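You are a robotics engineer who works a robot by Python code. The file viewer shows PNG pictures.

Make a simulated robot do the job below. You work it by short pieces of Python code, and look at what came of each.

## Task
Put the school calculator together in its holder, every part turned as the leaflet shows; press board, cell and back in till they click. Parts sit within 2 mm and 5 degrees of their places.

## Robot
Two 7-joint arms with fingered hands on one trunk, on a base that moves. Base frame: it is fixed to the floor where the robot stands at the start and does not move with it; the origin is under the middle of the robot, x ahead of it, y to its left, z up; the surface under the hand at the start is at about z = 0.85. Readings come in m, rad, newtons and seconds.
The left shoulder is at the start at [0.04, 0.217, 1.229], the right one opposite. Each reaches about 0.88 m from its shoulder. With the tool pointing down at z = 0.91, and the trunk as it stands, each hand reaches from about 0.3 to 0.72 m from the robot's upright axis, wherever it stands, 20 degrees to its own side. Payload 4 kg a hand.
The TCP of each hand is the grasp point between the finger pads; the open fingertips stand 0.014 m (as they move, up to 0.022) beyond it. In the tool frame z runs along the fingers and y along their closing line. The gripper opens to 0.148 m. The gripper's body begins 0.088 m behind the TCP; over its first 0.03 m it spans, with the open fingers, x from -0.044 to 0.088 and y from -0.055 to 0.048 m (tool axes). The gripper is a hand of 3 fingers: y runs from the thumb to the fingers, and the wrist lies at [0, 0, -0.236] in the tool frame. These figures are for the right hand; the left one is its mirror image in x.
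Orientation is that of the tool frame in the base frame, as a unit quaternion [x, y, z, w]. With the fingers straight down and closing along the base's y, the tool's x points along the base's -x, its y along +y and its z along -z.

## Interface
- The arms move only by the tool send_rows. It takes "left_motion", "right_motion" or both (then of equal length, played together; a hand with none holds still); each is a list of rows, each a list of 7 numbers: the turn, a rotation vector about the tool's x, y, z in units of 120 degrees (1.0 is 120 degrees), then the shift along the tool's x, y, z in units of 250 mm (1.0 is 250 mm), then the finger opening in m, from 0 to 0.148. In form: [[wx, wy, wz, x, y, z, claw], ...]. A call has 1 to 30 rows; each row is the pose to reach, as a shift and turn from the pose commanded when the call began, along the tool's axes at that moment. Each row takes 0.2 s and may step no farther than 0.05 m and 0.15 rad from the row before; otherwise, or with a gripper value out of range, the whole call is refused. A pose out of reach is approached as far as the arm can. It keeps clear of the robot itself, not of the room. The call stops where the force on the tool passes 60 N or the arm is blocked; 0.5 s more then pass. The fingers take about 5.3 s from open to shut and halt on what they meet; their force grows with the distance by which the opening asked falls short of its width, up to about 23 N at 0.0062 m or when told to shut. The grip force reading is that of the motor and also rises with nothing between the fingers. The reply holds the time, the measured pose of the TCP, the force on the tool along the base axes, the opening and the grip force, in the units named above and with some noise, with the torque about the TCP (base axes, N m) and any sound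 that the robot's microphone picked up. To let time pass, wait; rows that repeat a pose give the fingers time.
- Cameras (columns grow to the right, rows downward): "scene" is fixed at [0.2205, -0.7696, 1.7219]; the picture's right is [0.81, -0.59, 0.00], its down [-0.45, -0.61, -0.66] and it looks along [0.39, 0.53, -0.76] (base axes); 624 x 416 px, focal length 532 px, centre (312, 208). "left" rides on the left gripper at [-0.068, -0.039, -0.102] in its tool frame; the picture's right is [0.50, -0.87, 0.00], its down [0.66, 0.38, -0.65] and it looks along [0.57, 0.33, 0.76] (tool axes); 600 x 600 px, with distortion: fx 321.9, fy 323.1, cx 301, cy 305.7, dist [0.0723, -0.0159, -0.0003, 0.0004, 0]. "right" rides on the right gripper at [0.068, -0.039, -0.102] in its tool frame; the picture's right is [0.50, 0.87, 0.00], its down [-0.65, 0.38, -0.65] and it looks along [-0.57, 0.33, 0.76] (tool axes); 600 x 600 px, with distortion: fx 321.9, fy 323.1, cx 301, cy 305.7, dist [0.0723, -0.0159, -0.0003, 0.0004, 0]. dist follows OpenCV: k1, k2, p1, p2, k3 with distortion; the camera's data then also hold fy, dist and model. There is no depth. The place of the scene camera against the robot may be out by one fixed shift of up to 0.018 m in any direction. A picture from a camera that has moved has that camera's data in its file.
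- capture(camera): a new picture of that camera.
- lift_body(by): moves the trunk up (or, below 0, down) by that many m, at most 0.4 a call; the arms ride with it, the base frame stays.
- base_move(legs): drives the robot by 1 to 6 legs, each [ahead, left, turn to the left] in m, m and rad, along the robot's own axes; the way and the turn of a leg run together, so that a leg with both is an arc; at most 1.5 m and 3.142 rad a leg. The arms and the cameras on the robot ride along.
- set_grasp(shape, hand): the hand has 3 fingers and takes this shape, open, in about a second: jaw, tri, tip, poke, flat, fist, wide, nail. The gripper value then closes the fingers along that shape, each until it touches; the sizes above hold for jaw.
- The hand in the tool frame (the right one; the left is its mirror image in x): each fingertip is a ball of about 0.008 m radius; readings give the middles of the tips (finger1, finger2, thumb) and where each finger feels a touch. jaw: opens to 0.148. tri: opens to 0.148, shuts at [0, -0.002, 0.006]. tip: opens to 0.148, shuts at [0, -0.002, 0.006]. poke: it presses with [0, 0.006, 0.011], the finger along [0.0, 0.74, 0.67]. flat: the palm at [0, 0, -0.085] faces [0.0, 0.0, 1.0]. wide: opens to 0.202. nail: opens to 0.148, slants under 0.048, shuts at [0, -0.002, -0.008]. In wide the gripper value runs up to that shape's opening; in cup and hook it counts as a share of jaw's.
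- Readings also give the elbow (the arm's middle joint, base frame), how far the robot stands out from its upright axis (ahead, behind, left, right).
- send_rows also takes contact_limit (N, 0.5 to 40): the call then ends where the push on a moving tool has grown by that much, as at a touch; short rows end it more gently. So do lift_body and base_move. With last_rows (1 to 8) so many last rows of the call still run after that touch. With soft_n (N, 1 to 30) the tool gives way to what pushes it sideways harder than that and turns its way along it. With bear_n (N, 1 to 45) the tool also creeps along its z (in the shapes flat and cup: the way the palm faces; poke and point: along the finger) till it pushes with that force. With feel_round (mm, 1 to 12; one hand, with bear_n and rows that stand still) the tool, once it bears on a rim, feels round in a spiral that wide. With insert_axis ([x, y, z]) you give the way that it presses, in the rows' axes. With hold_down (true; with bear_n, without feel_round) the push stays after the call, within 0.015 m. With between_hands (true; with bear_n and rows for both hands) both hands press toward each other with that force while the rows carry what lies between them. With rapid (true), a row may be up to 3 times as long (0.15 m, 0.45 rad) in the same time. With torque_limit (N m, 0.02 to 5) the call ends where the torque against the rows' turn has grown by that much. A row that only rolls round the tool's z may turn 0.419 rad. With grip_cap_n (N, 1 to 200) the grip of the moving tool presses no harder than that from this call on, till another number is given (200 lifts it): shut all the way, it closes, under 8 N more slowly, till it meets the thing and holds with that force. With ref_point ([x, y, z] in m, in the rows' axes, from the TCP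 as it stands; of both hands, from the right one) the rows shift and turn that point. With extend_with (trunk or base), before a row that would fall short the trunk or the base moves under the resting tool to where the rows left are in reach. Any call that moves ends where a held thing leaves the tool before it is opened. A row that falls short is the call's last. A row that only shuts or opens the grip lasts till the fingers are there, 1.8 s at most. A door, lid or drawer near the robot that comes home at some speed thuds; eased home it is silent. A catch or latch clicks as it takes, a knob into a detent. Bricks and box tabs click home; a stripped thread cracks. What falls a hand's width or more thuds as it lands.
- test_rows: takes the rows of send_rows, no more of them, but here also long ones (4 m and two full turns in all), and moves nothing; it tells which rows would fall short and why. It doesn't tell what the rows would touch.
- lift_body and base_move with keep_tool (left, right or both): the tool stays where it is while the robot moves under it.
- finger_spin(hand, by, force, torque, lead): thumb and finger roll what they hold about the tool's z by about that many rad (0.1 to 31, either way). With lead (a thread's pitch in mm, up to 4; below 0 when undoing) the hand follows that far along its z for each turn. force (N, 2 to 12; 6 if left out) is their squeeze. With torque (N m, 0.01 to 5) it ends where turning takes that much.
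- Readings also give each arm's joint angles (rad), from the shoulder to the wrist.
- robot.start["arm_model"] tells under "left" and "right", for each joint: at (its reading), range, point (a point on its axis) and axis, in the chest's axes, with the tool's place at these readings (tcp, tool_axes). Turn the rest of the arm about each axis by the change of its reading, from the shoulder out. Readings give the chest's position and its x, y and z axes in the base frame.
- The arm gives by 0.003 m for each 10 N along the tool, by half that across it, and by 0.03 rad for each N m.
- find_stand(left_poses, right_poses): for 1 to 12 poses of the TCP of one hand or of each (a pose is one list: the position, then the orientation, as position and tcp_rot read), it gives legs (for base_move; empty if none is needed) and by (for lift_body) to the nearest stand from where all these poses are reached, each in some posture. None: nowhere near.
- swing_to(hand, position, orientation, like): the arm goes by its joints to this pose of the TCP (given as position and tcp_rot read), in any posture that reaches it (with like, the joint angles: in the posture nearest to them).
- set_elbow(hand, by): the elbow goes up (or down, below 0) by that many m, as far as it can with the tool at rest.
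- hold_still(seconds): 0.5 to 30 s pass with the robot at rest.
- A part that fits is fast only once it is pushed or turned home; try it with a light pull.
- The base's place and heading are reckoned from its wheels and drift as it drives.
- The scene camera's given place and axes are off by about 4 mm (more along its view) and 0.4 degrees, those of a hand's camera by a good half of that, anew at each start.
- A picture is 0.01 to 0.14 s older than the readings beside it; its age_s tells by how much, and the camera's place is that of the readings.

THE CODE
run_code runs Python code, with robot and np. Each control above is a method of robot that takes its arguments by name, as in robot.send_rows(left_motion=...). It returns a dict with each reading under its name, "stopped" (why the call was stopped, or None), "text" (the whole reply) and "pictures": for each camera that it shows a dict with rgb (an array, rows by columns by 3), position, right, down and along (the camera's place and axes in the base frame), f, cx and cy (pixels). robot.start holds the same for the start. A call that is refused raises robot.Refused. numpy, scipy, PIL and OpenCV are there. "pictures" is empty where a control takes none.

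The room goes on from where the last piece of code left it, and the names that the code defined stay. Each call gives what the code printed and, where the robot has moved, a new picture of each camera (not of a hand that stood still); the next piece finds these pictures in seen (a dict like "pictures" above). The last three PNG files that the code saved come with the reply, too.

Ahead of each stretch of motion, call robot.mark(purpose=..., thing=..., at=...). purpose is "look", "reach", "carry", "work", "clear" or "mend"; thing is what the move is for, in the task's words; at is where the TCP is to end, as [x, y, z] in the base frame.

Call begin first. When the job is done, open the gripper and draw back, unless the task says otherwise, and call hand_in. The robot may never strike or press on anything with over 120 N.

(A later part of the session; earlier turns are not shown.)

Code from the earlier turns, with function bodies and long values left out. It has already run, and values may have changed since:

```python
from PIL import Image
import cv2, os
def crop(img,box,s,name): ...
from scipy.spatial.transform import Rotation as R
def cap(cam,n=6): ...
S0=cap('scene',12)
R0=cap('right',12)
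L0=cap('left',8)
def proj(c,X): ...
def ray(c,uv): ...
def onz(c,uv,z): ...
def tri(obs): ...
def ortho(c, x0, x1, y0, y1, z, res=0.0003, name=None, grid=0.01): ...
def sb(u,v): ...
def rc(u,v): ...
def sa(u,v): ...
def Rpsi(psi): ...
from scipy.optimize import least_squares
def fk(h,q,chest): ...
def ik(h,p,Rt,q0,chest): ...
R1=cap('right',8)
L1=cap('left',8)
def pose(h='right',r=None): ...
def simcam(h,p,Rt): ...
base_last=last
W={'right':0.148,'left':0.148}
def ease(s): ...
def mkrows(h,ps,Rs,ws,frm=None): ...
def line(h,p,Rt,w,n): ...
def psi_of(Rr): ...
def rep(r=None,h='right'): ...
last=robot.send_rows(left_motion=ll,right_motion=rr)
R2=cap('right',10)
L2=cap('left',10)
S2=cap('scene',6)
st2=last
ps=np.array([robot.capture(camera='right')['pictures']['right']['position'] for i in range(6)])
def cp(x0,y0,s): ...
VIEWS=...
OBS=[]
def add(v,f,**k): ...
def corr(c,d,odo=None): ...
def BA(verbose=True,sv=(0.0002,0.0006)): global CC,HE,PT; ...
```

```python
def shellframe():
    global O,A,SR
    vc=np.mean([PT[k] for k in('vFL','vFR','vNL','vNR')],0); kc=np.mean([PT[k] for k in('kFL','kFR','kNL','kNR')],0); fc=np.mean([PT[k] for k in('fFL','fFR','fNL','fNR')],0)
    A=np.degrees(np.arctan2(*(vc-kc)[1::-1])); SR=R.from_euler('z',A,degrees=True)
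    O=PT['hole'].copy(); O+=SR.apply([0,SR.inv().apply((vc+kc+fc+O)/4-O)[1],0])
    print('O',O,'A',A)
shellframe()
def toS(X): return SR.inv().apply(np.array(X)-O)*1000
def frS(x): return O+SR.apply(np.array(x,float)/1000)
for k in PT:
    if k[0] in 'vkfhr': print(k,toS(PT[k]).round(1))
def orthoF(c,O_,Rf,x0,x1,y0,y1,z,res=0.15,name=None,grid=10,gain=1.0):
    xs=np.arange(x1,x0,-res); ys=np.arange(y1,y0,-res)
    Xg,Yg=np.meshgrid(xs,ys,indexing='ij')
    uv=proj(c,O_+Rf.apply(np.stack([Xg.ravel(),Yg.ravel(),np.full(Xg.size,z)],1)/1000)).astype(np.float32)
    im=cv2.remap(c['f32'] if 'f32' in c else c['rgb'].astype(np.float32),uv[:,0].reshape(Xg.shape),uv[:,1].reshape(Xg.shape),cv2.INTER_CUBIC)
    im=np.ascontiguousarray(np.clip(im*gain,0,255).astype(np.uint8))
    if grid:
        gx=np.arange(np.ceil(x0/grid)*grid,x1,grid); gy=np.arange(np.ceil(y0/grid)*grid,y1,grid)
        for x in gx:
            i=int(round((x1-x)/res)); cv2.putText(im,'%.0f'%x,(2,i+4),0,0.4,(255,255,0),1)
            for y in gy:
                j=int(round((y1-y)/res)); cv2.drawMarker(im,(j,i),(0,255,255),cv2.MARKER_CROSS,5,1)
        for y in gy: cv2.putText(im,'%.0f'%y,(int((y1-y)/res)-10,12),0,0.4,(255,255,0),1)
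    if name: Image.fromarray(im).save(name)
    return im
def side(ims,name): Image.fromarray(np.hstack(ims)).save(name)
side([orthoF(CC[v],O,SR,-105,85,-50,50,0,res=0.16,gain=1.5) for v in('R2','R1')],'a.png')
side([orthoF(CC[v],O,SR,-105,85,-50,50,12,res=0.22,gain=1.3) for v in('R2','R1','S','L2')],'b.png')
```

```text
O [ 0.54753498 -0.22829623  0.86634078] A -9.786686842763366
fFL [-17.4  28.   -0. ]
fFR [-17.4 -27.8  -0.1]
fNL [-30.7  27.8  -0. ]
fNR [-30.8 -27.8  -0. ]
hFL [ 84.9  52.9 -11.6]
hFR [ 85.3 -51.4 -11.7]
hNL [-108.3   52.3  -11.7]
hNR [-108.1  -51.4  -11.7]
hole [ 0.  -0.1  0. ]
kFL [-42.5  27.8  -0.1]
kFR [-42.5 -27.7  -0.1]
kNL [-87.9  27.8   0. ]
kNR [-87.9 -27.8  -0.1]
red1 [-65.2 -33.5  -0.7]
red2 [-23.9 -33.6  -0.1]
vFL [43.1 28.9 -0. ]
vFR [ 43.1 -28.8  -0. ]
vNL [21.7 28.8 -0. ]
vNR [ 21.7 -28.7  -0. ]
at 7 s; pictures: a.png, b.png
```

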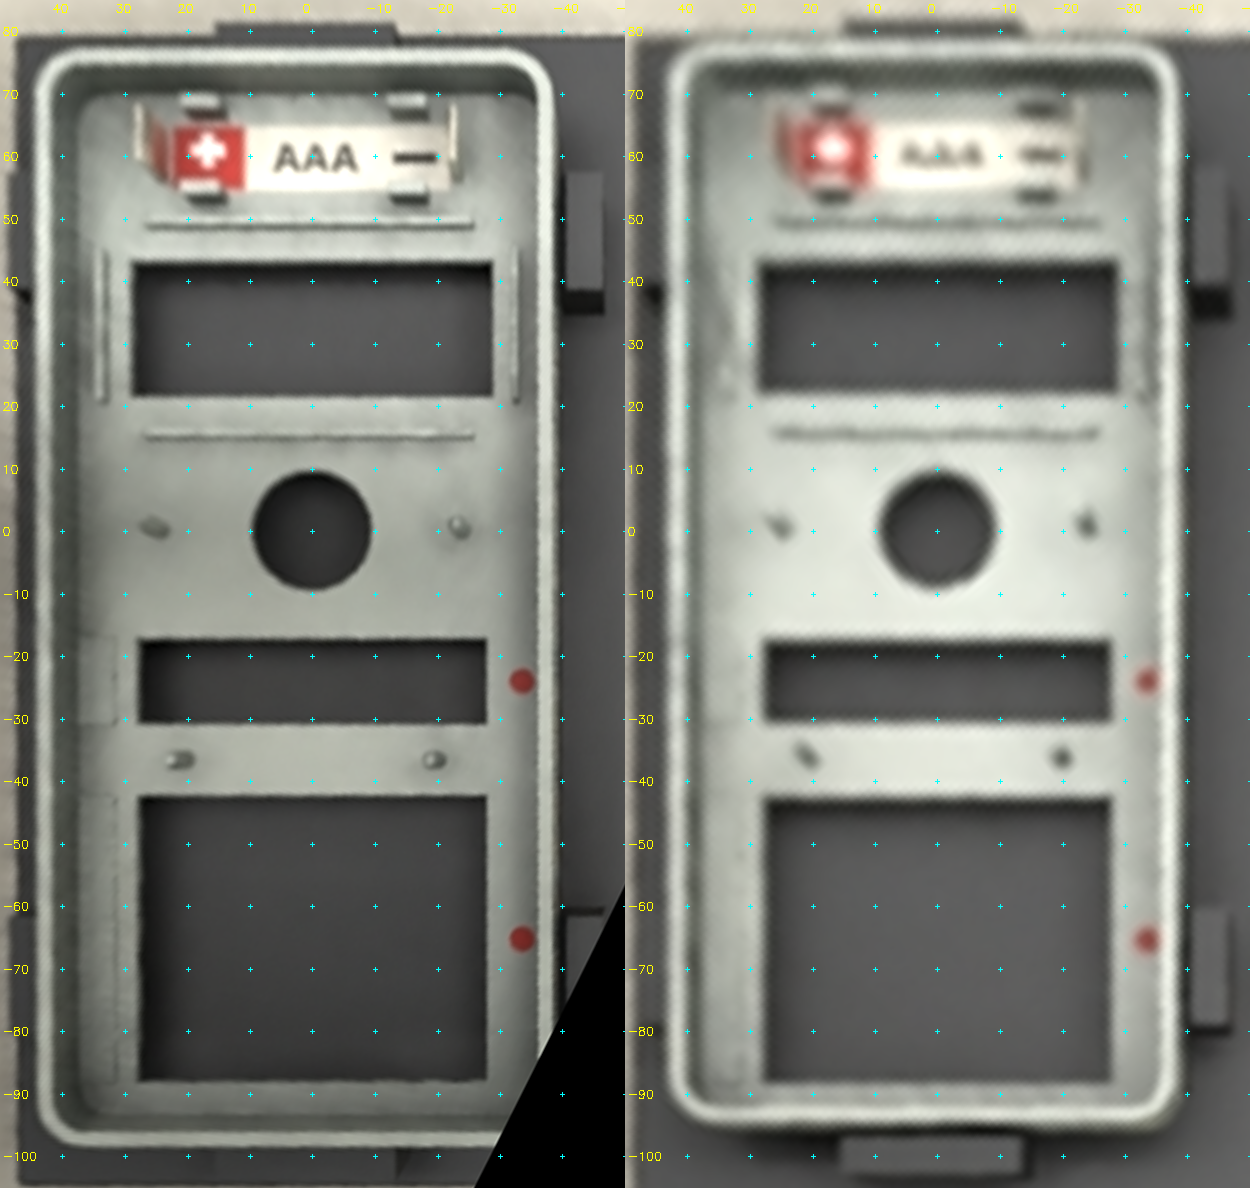

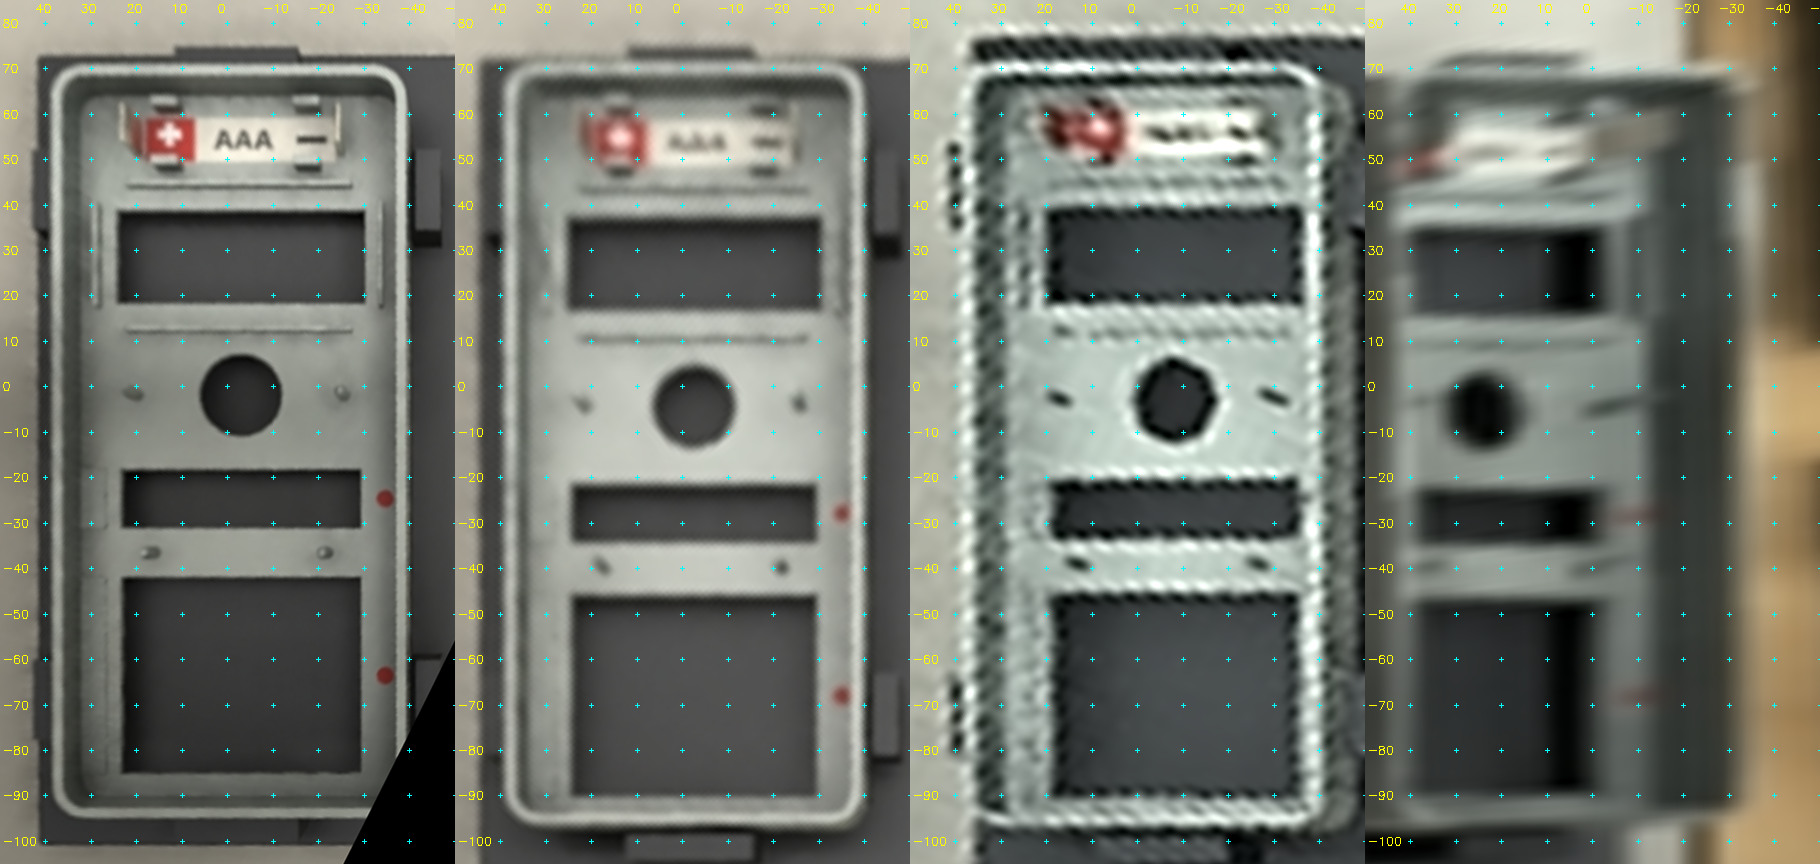

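```python
robot.mark(purpose="reach",thing="display",at=[0.57,-0.04,0.93])
last=robot.set_grasp(shape='nail',hand='right'); rep()
rr=line('right',(0.57,-0.04,0.93),Rpsi(169.4),0.056,16)
last=robot.send_rows(right_motion=rr); rep()
R3=cap('right',8); L3=cap('left',8); st3=last
crop(L3['rgb'],(320,300,540,600),4,'a.png')
```

```text
t 7.9 stop None p [ 0.5455 -0.2128  0.9759] psi 114.71 z [-0.008 -0.002 -1.   ] F [-0.8, 0.6, 0.2] T [0.01, -0.03, -0.01] w 0.1477 g 0.0 tips [[0.0711, 0.0411, 0.006], [-0.0712, 0.0405, 0.0063], [-0.0001, -0.0819, 0.0058]]
t 12.0 stop None p [ 0.5682 -0.0406  0.9296] psi 169.61 z [ 0.     0.003 -1.   ] F [-0.4, -0.3, 0.3] T [0.01, 0.0, -0.01] w 0.0552 g 0.1 tips [[0.0307, 0.0175, -0.0026], [-0.0307, 0.0177, -0.003], [0.0003, -0.036, -0.0044]]
   right joints allow a turn about the tool's z of [2.443, -4.189]
at 12 s; pictures: scene, right, a.png
```

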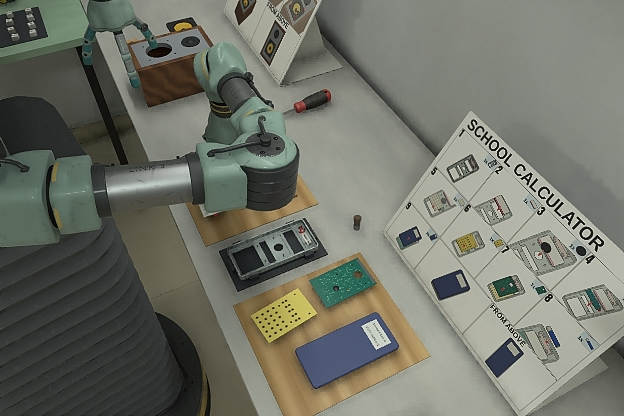

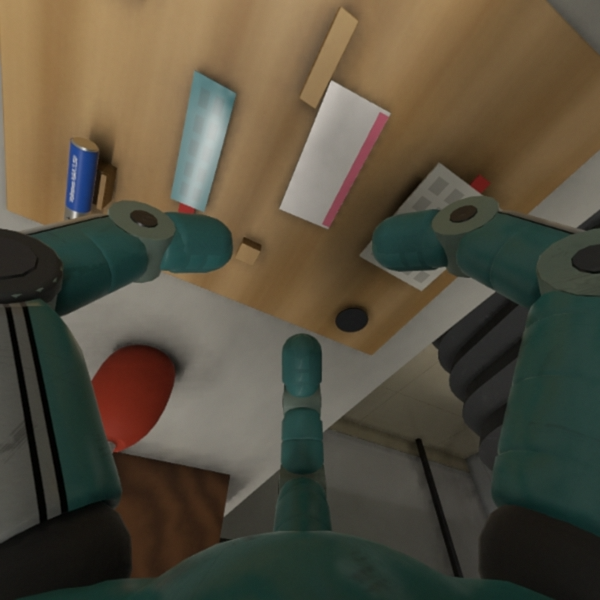

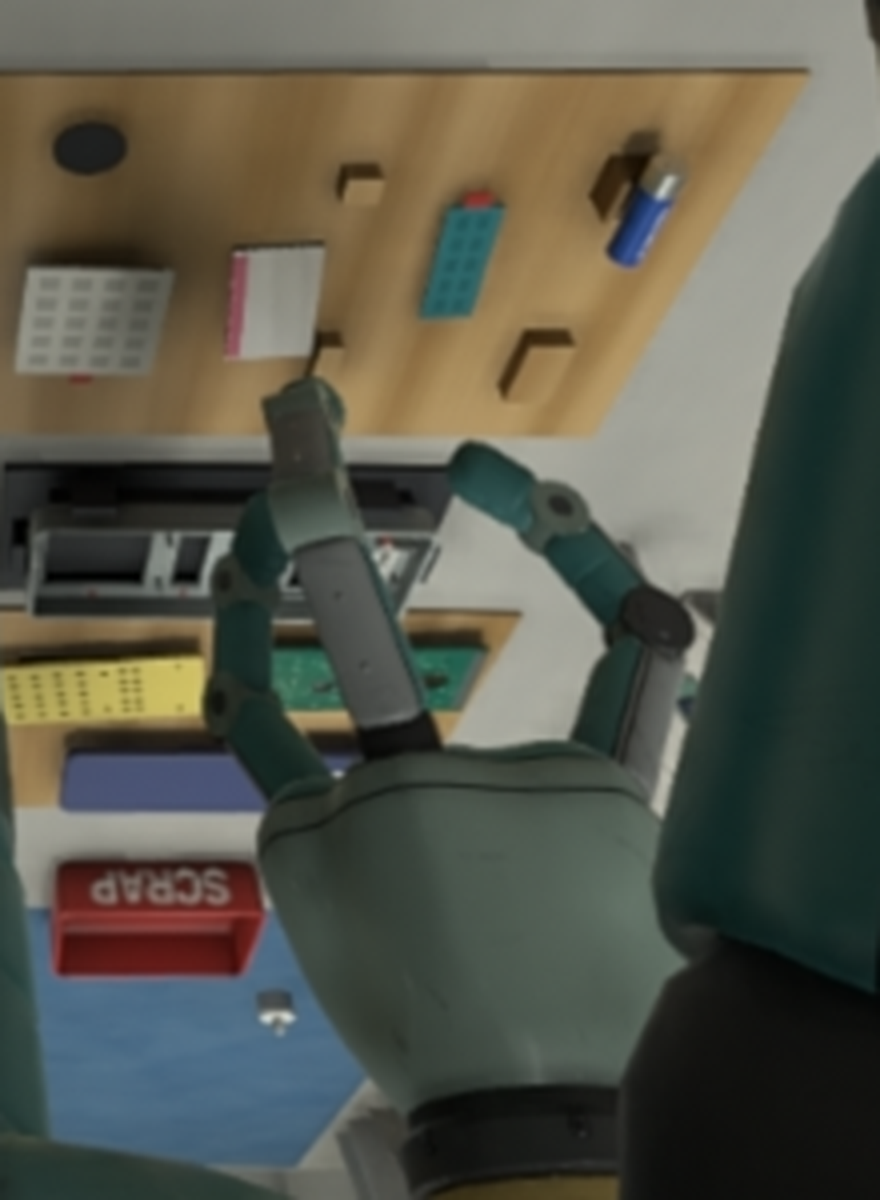

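```python
import time
a=cap('right',2); time.sleep(1.0); b=cap('right',2)
print(np.abs(a['f32']-R3['f32']).max(),np.abs(b['f32']-R3['f32']).max(), a['position'],b['position'],R3['position'])
crop(b['rgb'],(225,0,425,275),4.5,'a.png')
crop(R3['rgb'],(0,50,270,280),4.5,'b.png')
crop(R3['rgb'],(270,140,510,400),4.5,'c.png')
```

```text
4.375 4.25 [ 0.5958 -0.113   1.0323] [ 0.5958 -0.113   1.0323] [ 0.5958 -0.113   1.0323]
at 12 s; pictures: a.png, b.png, c.png
```

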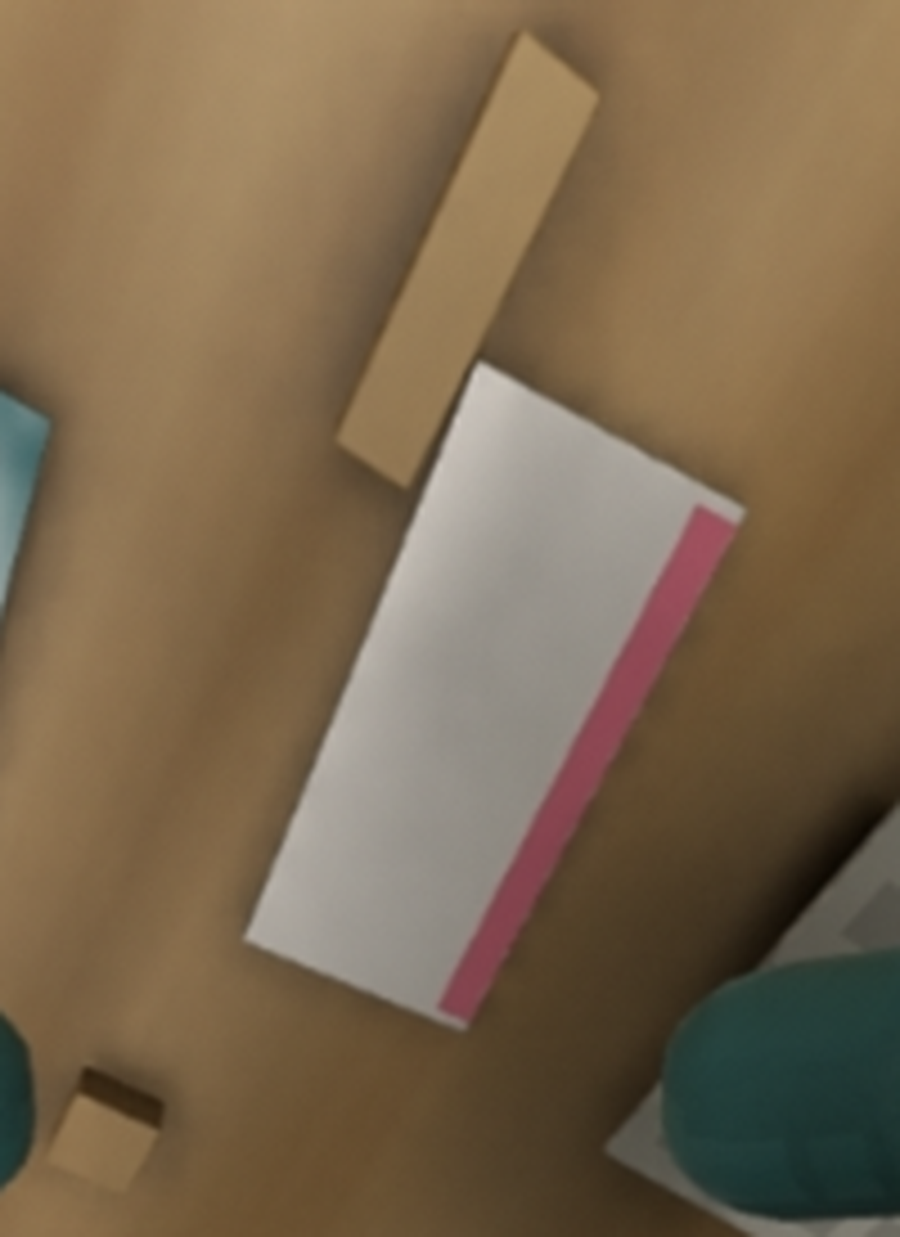

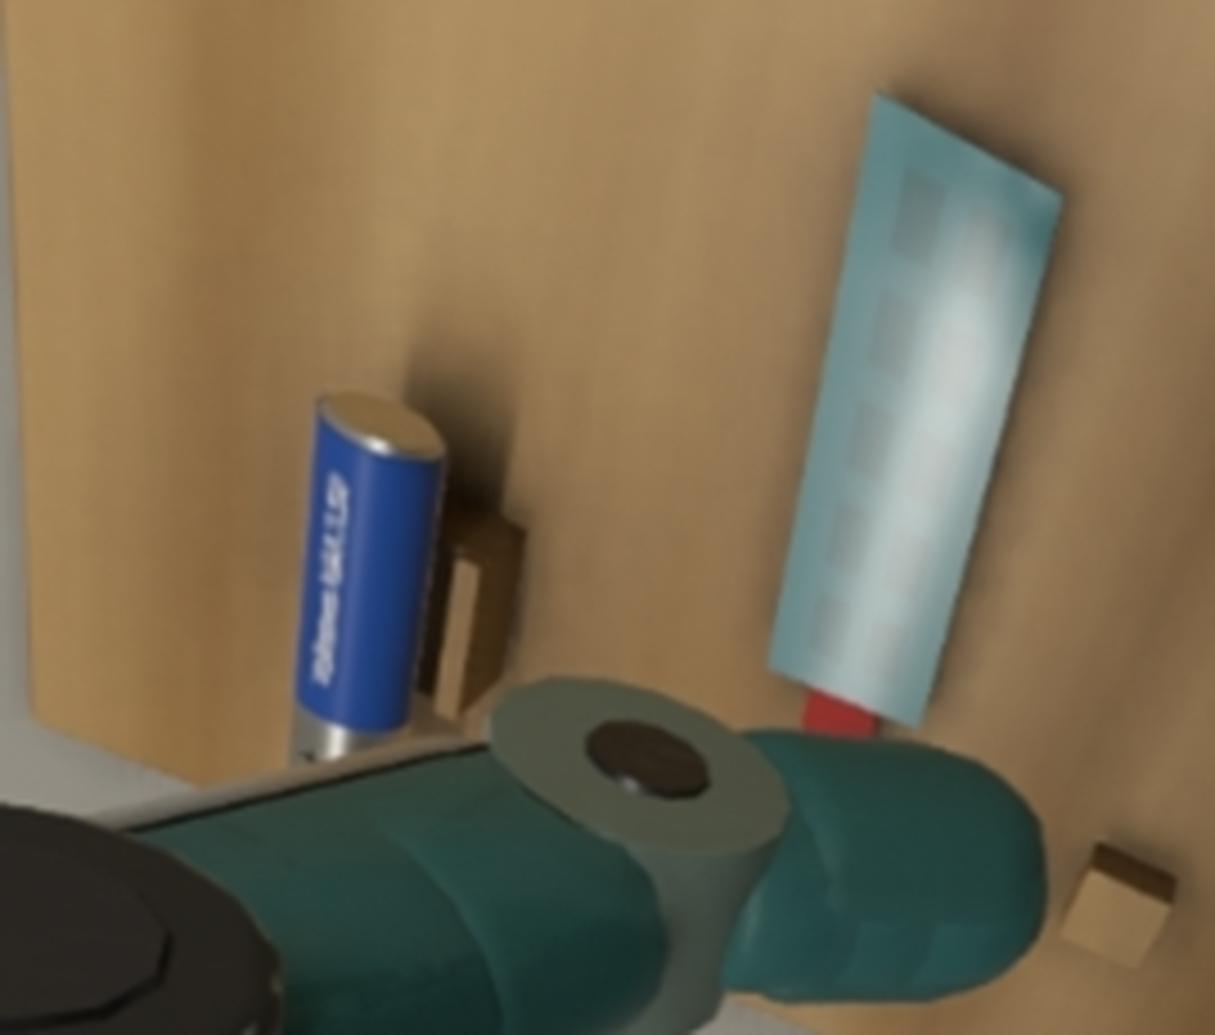

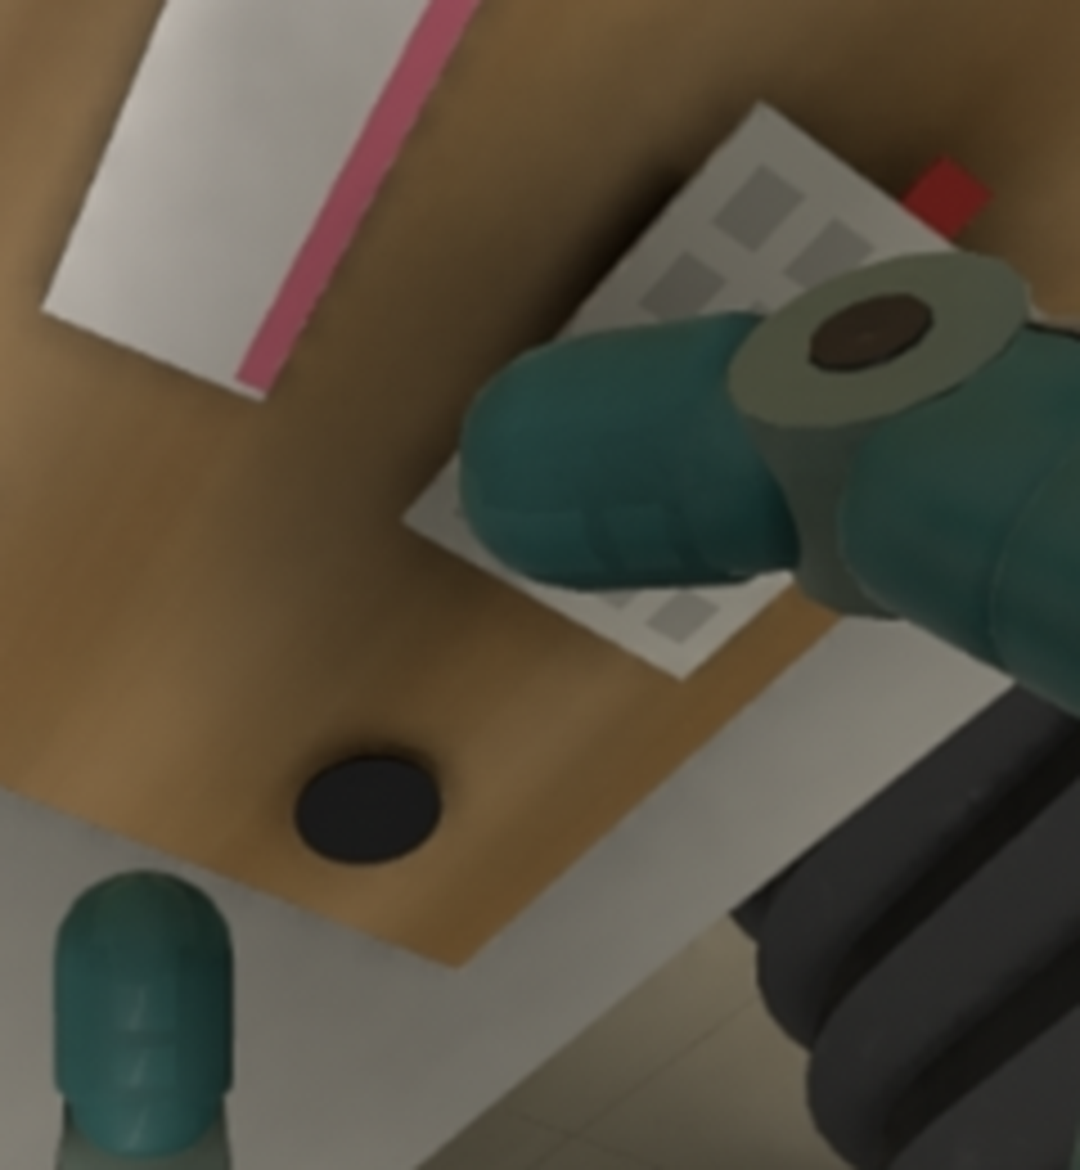

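```python
VIEWS['R3']=(R3,'right',False)
add('R3',cp(225,0,4.5),eFR=(478,359),eNR=(747,511),eNL=(464,1031),eFL=(244,939),bFR=(76,1094),bFL=(47,1160),cFR=(524,30),cNR=(601,94),cNL=(403,489),cFL=(337,441))
add('R3',cp(0,50,4.5),sFR=(876,90),sNR=(1063,196),sNL=(920,729),sFL=(768,667),tFL=(33,719))
add('R3',cp(270,140,4.5),wFR=(761,100),wFL=(402,520),wNL=(683,680),disc=(368,809),tNL=(457,969))
add('L2',cp(320,300,4),eNL=(231,249),eFL=(325,245),eFR=(311,355),eNR=(223,360),bFL=(384,179),bFR=(380,204),cFL=(345,347),cNL=(320,347))
BA()
def cc(c,h='right'): return corr(c,HE[h])
def toolpose(c,h='right'):
    # tool pose from the nominal camera data
    M=np.stack([c['right'],c['down'],c['along']],1); Rt=R.from_matrix(M@MC[h].T); return c['position']-Rt.apply(PC[h]),Rt
sts=[(R0,robot.start),(R1,base_last),(R2,st2),(R3,st3)]
for c,s in sts:
    p,Rr=pose('right',s); print(Rr.inv().apply(c['position']-p).round(4),Rr.inv().apply([c['right'],c['down'],c['along']]).round(4).tolist())
```

```text
scene [  0.   -9.    5.6 -12.2   7.1  -0.7] +- [3.7 4.1 3.1 3.5 3.3 2.5]
right [ 1.2  4.6  2.3 -2.8 -2.   1.7] +- [0.6 1.5 1.5 1.3 1.5 1.6]
left [ 0.8  1.8  2.   0.1 -1.1  0.7] +- [0.9 1.5 1.6 1.7 2.1 1.5]
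odo [-0.6 -0.4 -0.2]
S rms 0.23 [ 0.  -0.   0.  -0.1  0.  -0. ]
R0 rms 0.37 [-0.2 -0.2 -0.2  1.  -0.7 -0.3]
L0 rms 0.17 [-0.5 -0.   0.1 -0.  -1.5 -1.3]
R1 rms 0.23 [ 0.1  0.1  0.3 -0.4  0.3 -0.3]
L1 rms 0.22 [ 0.4  0.1 -0.  -0.2  1.3  0.9]
R2 rms 0.20 [-0.   0.3 -0.1 -0.9 -0.1  0.6]
L2 rms 0.28 [ 0.1 -0.  -0.   0.3  0.   0.2]
R3 rms 0.16 [ 0.1 -0.1  0.   0.2  0.4  0.1]
bFL [595.5   6.4 865.7] [0.4 0.5 2.1]
bFR [593.6  -5.3 866.2] [0.4 0.5 2.1]
cFL [585.1 -83.3 866.2] [0.5 0.5 2.1]
cNL [577.5 -81.8 865.9] [0.5 0.5 2.1]
cell [673.3 -14.6 874.1] [0.7 0.7 2.1]
dFL [588.5  20.3 869.1] [0.4 0.5 2.1]
dFR [576.8 -41.4 869.1] [0.5 0.6 2.1]
dNL [559.7  25.5 860.7] [0.4 0.4 2.1]
dNR [548.2 -36.  861.2] [0.4 0.5 2.1]
disc [503.9  33.  861.5] [0.4 0.4 2.1]
eFL [578.8 -30.4 860.8] [0.4 0.5 2.1]
eFR [574.2 -93.1 861.6] [0.5 0.5 2.1]
eNL [547.9 -27.7 860.2] [0.4 0.5 2.1]
eNR [543.3 -90.7 861.4] [0.5 0.5 2.2]
fFL [ 534.1 -194.5  869.4] [0.5 0.6 2.1]
fFR [ 524.6 -249.1  869.3] [0.6 0.6 2.1]
fNL [ 521.  -192.5  869.4] [0.5 0.6 2.1]
fNR [ 511.5 -246.8  869.4] [0.6 0.5 2.1]
hFL [ 638.1 -187.7  857.9] [0.7 0.6 2.1]
hFR [ 620.7 -289.6  857.8] [0.7 0.7 2.1]
hNL [ 449.3 -155.2  857.9] [0.4 0.5 2.1]
hNR [ 431.8 -256.8  857.9] [0.6 0.6 2.1]
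hole [ 546.3 -225.   869.4] [0.6 0.6 2.1]
kFL [ 509.5 -190.4  869.3] [0.5 0.5 2.1]
kFR [ 500.1 -244.7  869.3] [0.6 0.5 2.1]
kNL [ 465.1 -182.7  869.5] [0.5 0.5 2.1]
kNR [ 455.6 -237.   869.3] [0.5 0.5 2.1]
red1 [ 476.9 -246.5  868.6] [0.5 0.5 2.3]
red2 [ 517.2 -253.6  869.2] [0.6 0.6 2.7]
sFL [635.4 -16.8 862.8] [0.5 0.5 2.1]
sFR [629.6 -76.7 862.8] [0.5 0.5 2.1]
sNL [617.7 -14.7 861.9] [0.5 0.5 2.1]
sNR [611.9 -74.6 862.2] [0.5 0.5 2.1]
sTab [627.1 -12.4 862.1] [0.5 0.6 2.1]
tFL [719.4  24.2 857.6] [0.7 0.6 2.1]
tFR [ 685.9 -171.9  857.5] [0.8 0.8 2.1]
tNL [468.8  67.5 857.5] [0.4 0.4 2.1]
tNR [ 434.9 -128.7  857.7] [0.5 0.5 2.1]
vFL [ 593.3 -204.   869.4] [0.6 0.6 2.1]
vFR [ 583.4 -260.4  869.4] [0.7 0.6 2.1]
vNL [ 572.3 -200.5  869.4] [0.6 0.6 2.1]
vNR [ 562.6 -256.6  869.4] [0.6 0.6 2.1]
wFL [526.8 -22.8 870.5] [0.4 0.4 2.1]
wFR [514.3 -81.6 870.6] [0.4 0.4 2.1]
wNL [477.6 -12.2 870.4] [0.3 0.4 2.1]
wNR [465.1 -71.5 870.7] [0.4 0.4 2.1]
[ 0.0671 -0.0384 -0.1026] [[0.5003, 0.8658, -0.0037], [-0.6563, 0.3765, -0.6539], [-0.5647, 0.3296, 0.7567]]
[ 0.0684 -0.0392 -0.1037] [[0.4986, 0.8669, -0.0024], [-0.6581, 0.3767, -0.652], [-0.5642, 0.3267, 0.7582]]
[ 0.0688 -0.0397 -0.1018] [[0.5003, 0.8658, -0.0013], [-0.6557, 0.3779, -0.6537], [-0.5654, 0.3278, 0.7568]]
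[ 0.0659 -0.0402 -0.1029] [[0.5003, 0.8658, 0.0013], [-0.6542, 0.379, -0.6544], [-0.5671, 0.3266, 0.7561]]
at 12 s; pictures: none, as the robot has not moved
```

```python
al=np.radians(40.85)
MC={'right':np.array([[.5,.8660254,0],[-.8660254*np.cos(al),.5*np.cos(al),-np.sin(al)],[-.8660254*np.sin(al),.5*np.sin(al),np.cos(al)]]).T}
PC={'right':np.array([0.0677,-0.0391,-0.1023])}
def fkw(s,h='right'):
    p,Rm,_=fk(h,np.array(s[h+'_joint angles']),np.zeros(3)); Cx=np.array(s['chest axes']).T
    return Cx@p+s['chest position'],R.from_matrix(Cx@Rm)
for c,s in sts:
    p,Rr=pose('right',s); pc,Rc=toolpose(c); pf,Rf=fkw(s)
    print('read',(p*1000).round(1),'cam',(pc*1000).round(1),'fk',(pf*1000).round(1),'| psi',round(psi_of(Rr),2),round(psi_of(Rc),2),round(psi_of(Rf),2),Rr.apply([0,0,1]).round(4),Rc.apply([0,0,1]).round(4),Rf.apply([0,0,1]).round(4))
    if 'right' in s['pictures']: print('   pic with the move',s['pictures']['right']['position']-c['position'])
# fingertip outlines
def toolcam(d):
    c=dict(R3); c['position']=PC['right']; c['right'],c['down'],c['along']=MC['right'].T; return corr(c,d)
def ballpts(c,X,r=0.008):
    v=X-c['position']; D=np.linalg.norm(v); v/=D; a=np.cross(v,[0.3,0.2,1]);a/=np.linalg.norm(a);b=np.cross(v,a); t=np.linspace(0,2*np.pi,48)
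    rr=r*np.sqrt(1-r*r/D/D); return proj(c,X-v*r*r/D+rr*(np.outer(np.cos(t),a)+np.outer(np.sin(t),b)))
def overlay(img,box,s,curves,name,gain=1.0):
    im=Image.fromarray(np.clip(img*gain,0,255).astype(np.uint8)).crop(box); im=np.array(im.resize((int(im.width*s),int(im.height*s)),Image.LANCZOS))
    for uv,col in curves:
        for u,v in uv: cv2.circle(im,(int(round((u+.5-box[0])*s-.5)),int(round((v+.5-box[1])*s-.5))),1,col,-1)
    if name: Image.fromarray(im).save(name)
    return im
cur=[(ballpts(toolcam(d),np.array(t)),col) for t in st3['right_fingertips'] for d,col in((np.zeros(6),(255,255,0)),(HE['right'],(255,0,0)))]
overlay(R3['f32'],(150,190,460,400),4,cur,'a.png',1.6)
```

```text
read [ 351.6 -283.9 1148.6] cam [ 352.  -282.9 1148.9] fk [ 349.9 -283.2 1152.1] | psi 90.0 90.02 90.05 [ 0.  0. -1.] [-0.0021  0.0031 -1.    ] [ 3.9e-03  6.0e-04 -1.0e+00]
   pic with the move [ 0.00000000e+00 -5.55111512e-17 -2.22044605e-16]
read [ 451.6 -244.9 1148.4] cam [ 450.6 -245.  1149.6] fk [ 446.8 -243.4 1150.7] | psi 90.11 90.02 90.04 [ 0.002  0.002 -1.   ] [-0.0016  0.0027 -1.    ] [ 0.0033  0.0021 -1.    ]
read [ 545.8 -212.4  976.1] cam [ 544.9 -213.3  975.6] fk [ 540.7 -212.2  979.2] | psi 114.71 114.73 114.68 [-0.0078 -0.0017 -1.    ] [-0.0092 -0.0014 -1.    ] [-0.0034 -0.0028 -1.    ]
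read [568.2 -40.6 929.6] cam [569.7 -39.  930.2] fk [564.9 -39.4 932.9] | psi 169.61 169.63 169.66 [ 3.0e-04  2.8e-03 -1.0e+00] [ 0.0013  0.0037 -1.    ] [ 0.0054  0.0018 -1.    ]
at 12 s; pictures: a.png
```

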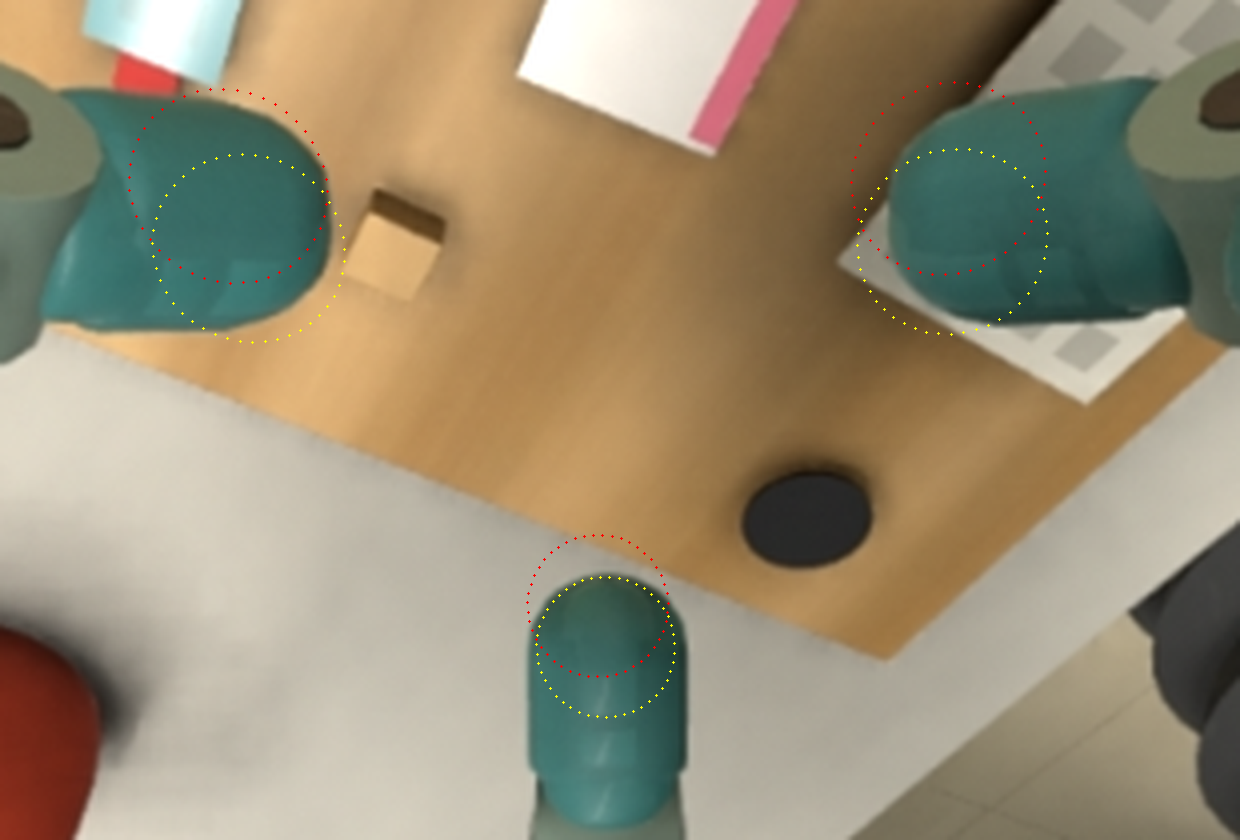

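```python
print(seen['right']['position'],R3['position'])
CH=np.mean([s['chest position'] for s in (base_last,st2,st3)],0)
def fuse(c,s):
    # average the camera-borne pose and the TCP reading
    pc,Rc=toolpose(c); p,Rr=pose('right',s)
    pm=(pc+p)/2; Rm=R.concatenate([Rc,Rr]).mean()
    c=dict(c); c['position']=pm+Rm.apply(PC['right']); c['right'],c['down'],c['along']=(Rm.as_matrix()@MC['right']).T; return c
for v,(c,s) in zip(('R0','R1','R2','R3'),sts): VIEWS[v]=(fuse(c,s),'right',v=='R0')
import inspect
TIPOFF=np.array([1.2,-3.5])
EXTRA=[lambda he,P:(proj(toolcam(he['right']),[0,0,-0.003])[0]-proj(toolcam(np.zeros(6)),[0,0,-0.003])[0]-TIPOFF)/1.0]
def BA(verbose=True,sv=(0.0005,0.0012)):
    global PT,CC,HE
    vs=list(VIEWS); names=sorted({n for _,n,_ in OBS if sum(1 for o in OBS if o[1]==n)>=2})
    X0=np.array([tri([(VIEWS[v][0],uv) for v,m,uv in OBS if m==n])[0] for n in names])
    ob={v:([names.index(n) for vv,n,_ in OBS if vv==v and n in names],np.array([uv for vv,n,uv in OBS if vv==v and n in names])) for v in vs}
    nv=len(vs)
    def un(x):
        he={'scene':x[0:6],'right':x[6:12],'left':x[12:18]}; odo=x[18:21]; pv=x[21:21+6*nv].reshape(nv,6); X=x[21+6*nv:].reshape(-1,3)
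        cc={v:corr(VIEWS[v][0],he[VIEWS[v][1]]+pv[i],odo if VIEWS[v][2] else None) for i,v in enumerate(vs)}
        return he,odo,pv,X,cc
    flat=[[n for n in names if n in g] for g in (('tFR','tFL','tNR','tNL'),('hole','kNL','kFL','kFR','kNR','fNR','fNL','fFL','fFR','vNR','vNL','vFL','vFR'),('hNR','hNL','hFR','hFL'))]
    def f(x):
        he,odo,pv,X,cc=un(x)
        r=[((proj(cc[v],X[ob[v][0]])-ob[v][1])/0.35).ravel() for v in vs]
        r+=[he['scene']/np.r_[[.012]*3,[.007]*3],he['right']/np.r_[[.002]*3,[.004]*3],he['left']/np.r_[[.002]*3,[.004]*3],odo/[.003,.003,.005],(pv/np.r_[[sv[0]]*3,[sv[1]]*3]).ravel()]
        for g in flat:
            z=X[[names.index(n) for n in g],2]; r.append((z-z.mean())/0.0002)
        r+=[np.atleast_1d(e(he,dict(zip(names,X)))) for e in EXTRA]
        return np.concatenate(r)
    s=least_squares(f,np.r_[np.zeros(21+6*nv),X0.ravel()],loss='soft_l1',f_scale=2,x_scale=0.001)
    HE,odo,pv,X,CC=un(s.x); PT=dict(zip(names,X))
    sd=np.sqrt(np.diag(np.linalg.inv(s.jac.T@s.jac)))
    for i,k in enumerate(HE): print(k,(HE[k]*1000).round(1),'+-',(sd[6*i:6*i+6]*1000).round(1))
    for i,v in enumerate(vs): print(v,'rms %.2f'%np.sqrt(np.mean((proj(CC[v],X[ob[v][0]])-ob[v][1])**2)),(pv[i]*1000).round(1))
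    if verbose:
        for i,n in enumerate(names): print(n,(PT[n]*1000).round(1),(sd[21+6*nv+3*i:][:3]*1000).round(1))
BA(); shellframe()
tc=toolcam(HE['right'])
def onplane(c,uv,n,d):
    r=ray(c,uv); n=np.array(n,float); return c['position']+r*(d-n@c['position'])/(n@r)
for nm,uv in (('DIP nail',(143.5,218.2)),('PIP nail',(3,257)),('DIP open',(32,164)),('PIP open',(5,257))): print(nm,(onplane(tc,uv,[1,0,0],0.0095)*1000).round(1))
```

```text
[ 0.5958 -0.113   1.0323] [ 0.5958 -0.113   1.0323]
scene [  2.4  -6.5   4.4 -12.6   6.6  -1.5] +- [3.7 3.9 3.4 3.6 3.4 2.7]
right [-0.4  1.   3.9 -3.  -1.   1.4] +- [0.4 0.4 1.2 1.5 1.7 1.9]
left [ 1.3 -0.3  3.6  1.5 -1.3  0.1] +- [1.  1.1 1.3 1.9 2.2 1.8]
S rms 0.22 [ 0.  -0.   0.  -0.3  0.2 -0. ]
R0 rms 0.35 [-0.3 -0.1 -0.7  0.1 -0.6  0. ]
L0 rms 0.09 [-0.6 -0.1  0.1 -0.1 -0.8 -1.3]
R1 rms 0.21 [-0.1  0.3  0.4 -0.7  0.3 -0.3]
L1 rms 0.21 [ 0.5  0.  -0.   0.   1.   0.6]
R2 rms 0.20 [-0.1 -0.   0.1 -0.3 -0.4  0.5]
L2 rms 0.26 [ 0.1  0.   0.1  0.2 -0.2  0.5]
R3 rms 0.16 [ 0.3  0.3  0.4  0.3  0.5 -0.1]
bFL [596.4   5.3 861.3] [0.5 0.6 1.1]
bFR [594.5  -6.4 861.7] [0.5 0.6 1.1]
cFL [586.  -84.6 861.6] [0.5 0.6 1.2]
cNL [578.4 -83.1 861.4] [0.5 0.6 1.2]
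cell [674.5 -15.5 869.7] [0.7 0.8 1.1]
dFL [589.3  19.3 864.6] [0.5 0.6 1.1]
dFR [577.6 -42.6 864.6] [0.5 0.7 1.1]
dNL [560.4  24.5 856.2] [0.5 0.6 1.1]
dNR [548.8 -37.3 856.7] [0.5 0.6 1.1]
disc [504.4  32.1 856.9] [0.4 0.5 1.1]
eFL [579.6 -31.5 856.3] [0.5 0.6 1.1]
eFR [575.1 -94.5 857. ] [0.5 0.6 1.2]
eNL [548.6 -28.9 855.6] [0.5 0.6 1.1]
eNR [544.  -92.1 856.7] [0.5 0.6 1.2]
fFL [ 534.8 -196.3  865. ] [0.6 0.7 1.1]
fFR [ 525.3 -251.   865. ] [0.6 0.7 1.1]
fNL [ 521.8 -194.2  865.1] [0.6 0.7 1.1]
fNR [ 512.3 -248.7  865.1] [0.6 0.7 1.1]
hFL [ 639.3 -189.2  853.3] [0.7 0.8 1.1]
hFR [ 621.9 -291.5  853.3] [0.8 0.9 1.1]
hNL [ 449.8 -156.9  853.3] [0.5 0.6 1.1]
hNR [ 432.5 -258.9  853.3] [0.7 0.7 1.1]
hole [ 547.1 -226.9  865.1] [0.6 0.7 1.1]
kFL [ 510.2 -192.2  865. ] [0.5 0.7 1.1]
kFR [ 500.8 -246.6  865. ] [0.6 0.7 1.1]
kNL [ 465.7 -184.5  865.1] [0.5 0.7 1.1]
kNR [ 456.2 -238.9  865. ] [0.6 0.7 1.1]
red1 [ 477.5 -248.5  864.6] [0.6 0.7 1.5]
red2 [ 518.  -255.6  865.1] [0.6 0.7 2. ]
sFL [636.5 -17.8 858.3] [0.5 0.7 1.1]
sFR [630.6 -78.  858.3] [0.5 0.7 1.1]
sNL [618.7 -15.8 857.4] [0.5 0.6 1.1]
sNR [612.9 -75.9 857.7] [0.5 0.6 1.1]
sTab [628.1 -13.4 857.6] [0.6 0.7 1.1]
tFL [720.7  23.4 853. ] [0.7 0.7 1.1]
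tFR [ 687.3 -173.5  852.9] [0.8 0.9 1.1]
tNL [469.1  66.7 852.9] [0.5 0.5 1.1]
tNR [ 435.4 -130.3  853. ] [0.6 0.7 1.1]
vFL [ 594.2 -205.7  865. ] [0.7 0.8 1.1]
vFR [ 584.4 -262.2  865. ] [0.7 0.8 1.1]
vNL [ 573.2 -202.2  865.1] [0.6 0.7 1.1]
vNR [ 563.5 -258.5  865.1] [0.7 0.8 1.1]
wFL [527.4 -24.  866. ] [0.4 0.5 1. ]
wFR [514.9 -83.  866.2] [0.4 0.6 1. ]
wNL [478.  -13.4 865.9] [0.4 0.5 1. ]
wNR [465.6 -72.8 866.2] [0.4 0.6 1. ]
O [ 0.54712618 -0.22670723  0.86507102] A -9.85487678305318
DIP nail [  9.5 -54.2 -19.3]
PIP nail [  9.5 -67.5 -48.9]
DIP open [  9.5 -79.3 -18.1]
PIP open [  9.5 -67.3 -48.7]
at 12 s; pictures: none, as the robot has not moved
```

```python
ZT=0.853
def rectfit(P4):  # FL,FR,NR,NL -> centre, angle of the near->far axis
    FL,FR,NR,NL=P4; c=np.mean(P4,0); a=(FL+FR-NL-NR)[:2]/2; b=(FL+NL-FR-NR)[:2]/2
    v=a*np.linalg.norm(a)+np.array([b[1],-b[0]])*np.linalg.norm(b)
    return c,np.degrees(np.arctan2(v[1],v[0])),np.linalg.norm(a),np.linalg.norm(b)
ec,ea,ew,el=rectfit([PT['e'+k] for k in('FL','FR','NR','NL')]); print('disp',ec,ea,ew,el)
wc,wa,ww,wl=rectfit([PT['w'+k] for k in('FL','FR','NR','NL')]); print('white',wc,wa,ww,wl)
sc,sa_,sw,sl=rectfit([PT['s'+k] for k in('FL','FR','NR','NL')]); print('teal',sc,sa_,sw,sl)
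FD=np.array([[.866,.5,0],[-.866,.5,0],[0,-1,0]])
def fingerpts(p,Rt,r,zt=-0.008,slant=57):
    s=np.radians(slant); out=[]
    for d in FD:
        t=np.linspace(0,0.026,14)[:,None]
        out.append(np.array(p)+Rt.apply(d*r+[0,0,zt]+t*(d*np.sin(s)+[0,0,-np.cos(s)])))
    return out
def dbox(P,c,a,hx,hy,z0,z1):
    q=R.from_euler('z',-a,degrees=True).apply(P-np.r_[c[:2],(z0+z1)/2]); e=np.abs(q)-[hx,hy,(z1-z0)/2]
    return (np.linalg.norm(np.maximum(e,0),axis=1)+np.minimum(e.max(1),0)).min()
ER=R.from_euler('z',ea,degrees=True)
for dy in (0.002,0,-0.002,-0.004):
  for r,dx in ((0.032,-0.008),(0.032,-0.0065),(0.029,-0.00725)):
    p=np.r_[ec[:2],ZT]+ER.apply([dx,dy,0]); F=fingerpts(p,Rpsi(180+ea),r)
    print(dy,r,dx,'white',[round(dbox(f,wc,wa,ww/2,wl/2,0.861,0.866)*1000-8.5,1) for f in F],'blk',round(dbox(F[2],np.array([.5795,-.101]),-9.8,.004,.017,.853,.8615)*1000-8.5,1),'teal',round(dbox(F[2],sc,sa_,sw/2,sl/2,.853,.858)*1000-8.5,1))
```

```text
disp [ 0.56181104 -0.06176102  0.8564127 ] -4.221744256028418 0.031151775054477963 0.0632520578616698
white [ 0.49647006 -0.04829433  0.86605842] -11.866450434807406 0.050451441470916035 0.06053040036006959
teal [ 0.62464705 -0.04688179  0.85792882] -5.622922931779134 0.01787792355039635 0.06040855949634691
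0.002 0.032 -0.008 white [np.float64(10.4), np.float64(0.3), np.float64(56.5)] blk 14.5 teal 9.4
0.002 0.032 -0.0065 white [np.float64(11.7), np.float64(1.7), np.float64(58.0)] blk 14.6 teal 8.6
0.002 0.029 -0.00725 white [np.float64(11.2), np.float64(1.5), np.float64(54.3)] blk 14.3 teal 10.6
0 0.032 -0.008 white [np.float64(11.3), np.float64(-0.4), np.float64(56.8)] blk 12.5 teal 9.3
0 0.032 -0.0065 white [np.float64(12.6), np.float64(1.0), np.float64(58.3)] blk 12.6 teal 8.5
0 0.029 -0.00725 white [np.float64(12.1), np.float64(1.0), np.float64(54.5)] blk 12.3 teal 10.6
-0.002 0.032 -0.008 white [np.float64(12.3), np.float64(-0.8), np.float64(57.0)] blk 10.5 teal 9.3
-0.002 0.032 -0.0065 white [np.float64(13.6), np.float64(0.5), np.float64(58.5)] blk 10.6 teal 8.5
-0.002 0.029 -0.00725 white [np.float64(13.0), np.float64(0.7), np.float64(54.8)] blk 10.3 teal 10.5
-0.004 0.032 -0.008 white [np.float64(13.3), np.float64(-1.1), np.float64(57.3)] blk 8.5 teal 9.3
-0.004 0.032 -0.0065 white [np.float64(14.6), np.float64(0.2), np.float64(58.8)] blk 8.7 teal 8.5
-0.004 0.029 -0.00725 white [np.float64(14.0), np.float64(0.7), np.float64(55.1)] blk 8.3 teal 10.5
at 12 s; pictures: none, as the robot has not moved
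```

```python
def cam2tool(c):
    t=toolcam(HE['right']); M=np.stack([c['right'],c['down'],c['along']],1); Mt=np.stack([t['right'],t['down'],t['along']],1)
    Rt=R.from_matrix(M@Mt.T); return c['position']-Rt.apply(t['position']),Rt
def tool2cam(p,Rt,c=None):
    t=toolcam(HE['right']); c=dict(c or R3); c['position']=p+Rt.apply(t['position'])
    for k in('right','down','along'): c[k]=Rt.apply(t[k])
    return c
CUR=cam2tool(CC['R3']); print(CUR[0],psi_of(CUR[1]))
def send(ps,Rs,ws,**kw):
    global last,CUR
    last=robot.send_rows(right_motion=mkrows('right',ps,Rs,ws,frm=CUR),**kw)
    CUR=(np.array(ps[-1],float),Rs[-1]); rep(); return last
def go(p,Rt=None,w=None,n=None,**kw):
    p0,R0_=CUR; Rt=Rt or R0_; p=np.array(p,float); rv=(R0_.inv()*Rt).as_rotvec()
    if w is not None: W['right']=w
    n=n or int(max(3,np.ceil(np.linalg.norm(p-p0)/0.012),np.ceil(np.linalg.norm(rv)/0.11)))
    ss=[ease((i+1)/n) for i in range(n)]
    return send([p0+(p-p0)*s for s in ss],[R0_*R.from_rotvec(rv*s) for s in ss],[W['right']]*n,**kw)
def look(n=6):
    c=cap('right',n); f=fuse(c,last); p,Rt=toolpose(f)
    print('fused',(p*1000).round(1),round(psi_of(Rt),2),Rt.apply([0,0,1]).round(4),' vs CUR',((p-CUR[0])*1000).round(1))
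    c=tool2cam(p,Rt,c); c['nom']=f; c['st']=last; return c
G=np.r_[ec[:2],ZT]+ER.apply([-0.0068,0.001,0])
robot.mark(purpose="reach",thing="display",at=[float(x) for x in G])
go(G+[0,0,0.012],Rpsi(180+ea),0.048,n=7)
R4=look(); L4=cap('left',6)
E4=np.array([PT[k] for k in PT if k[0] in 'ebcws'])
cur=[(proj(R4,E4),(255,0,0))]+[(ballpts(toolcam(HE['right']),np.array(t)),(255,255,0)) for t in last['right_fingertips']]
overlay(R4['f32'],(130,110,480,420),3.3,cur,'a.png',1.5)
crop(L4['rgb'],(320,310,480,470),6,'b.png')
```

```text
[ 0.56847604 -0.03951904  0.92979889] 169.64782171399222
t 13.9 stop None p [ 0.5555 -0.0614  0.8656] psi 175.70 z [ 0.003 -0.    -1.   ] F [-0.9, -0.8, 0.0] T [0.03, -0.01, -0.03] w 0.0485 g 0.0 tips [[0.027, 0.0171, -0.0085], [-0.0269, 0.0159, -0.0082], [-0.0004, -0.0326, -0.0075]]
   right joints allow a turn about the tool's z of [2.443, -4.189]
fused [555.4 -61.1 865.5] 175.79 [ 0.0027  0.0023 -1.    ]  vs CUR [ 0.3 -0.9  0.5]
at 14 s; pictures: scene, right, a.png, b.png
```

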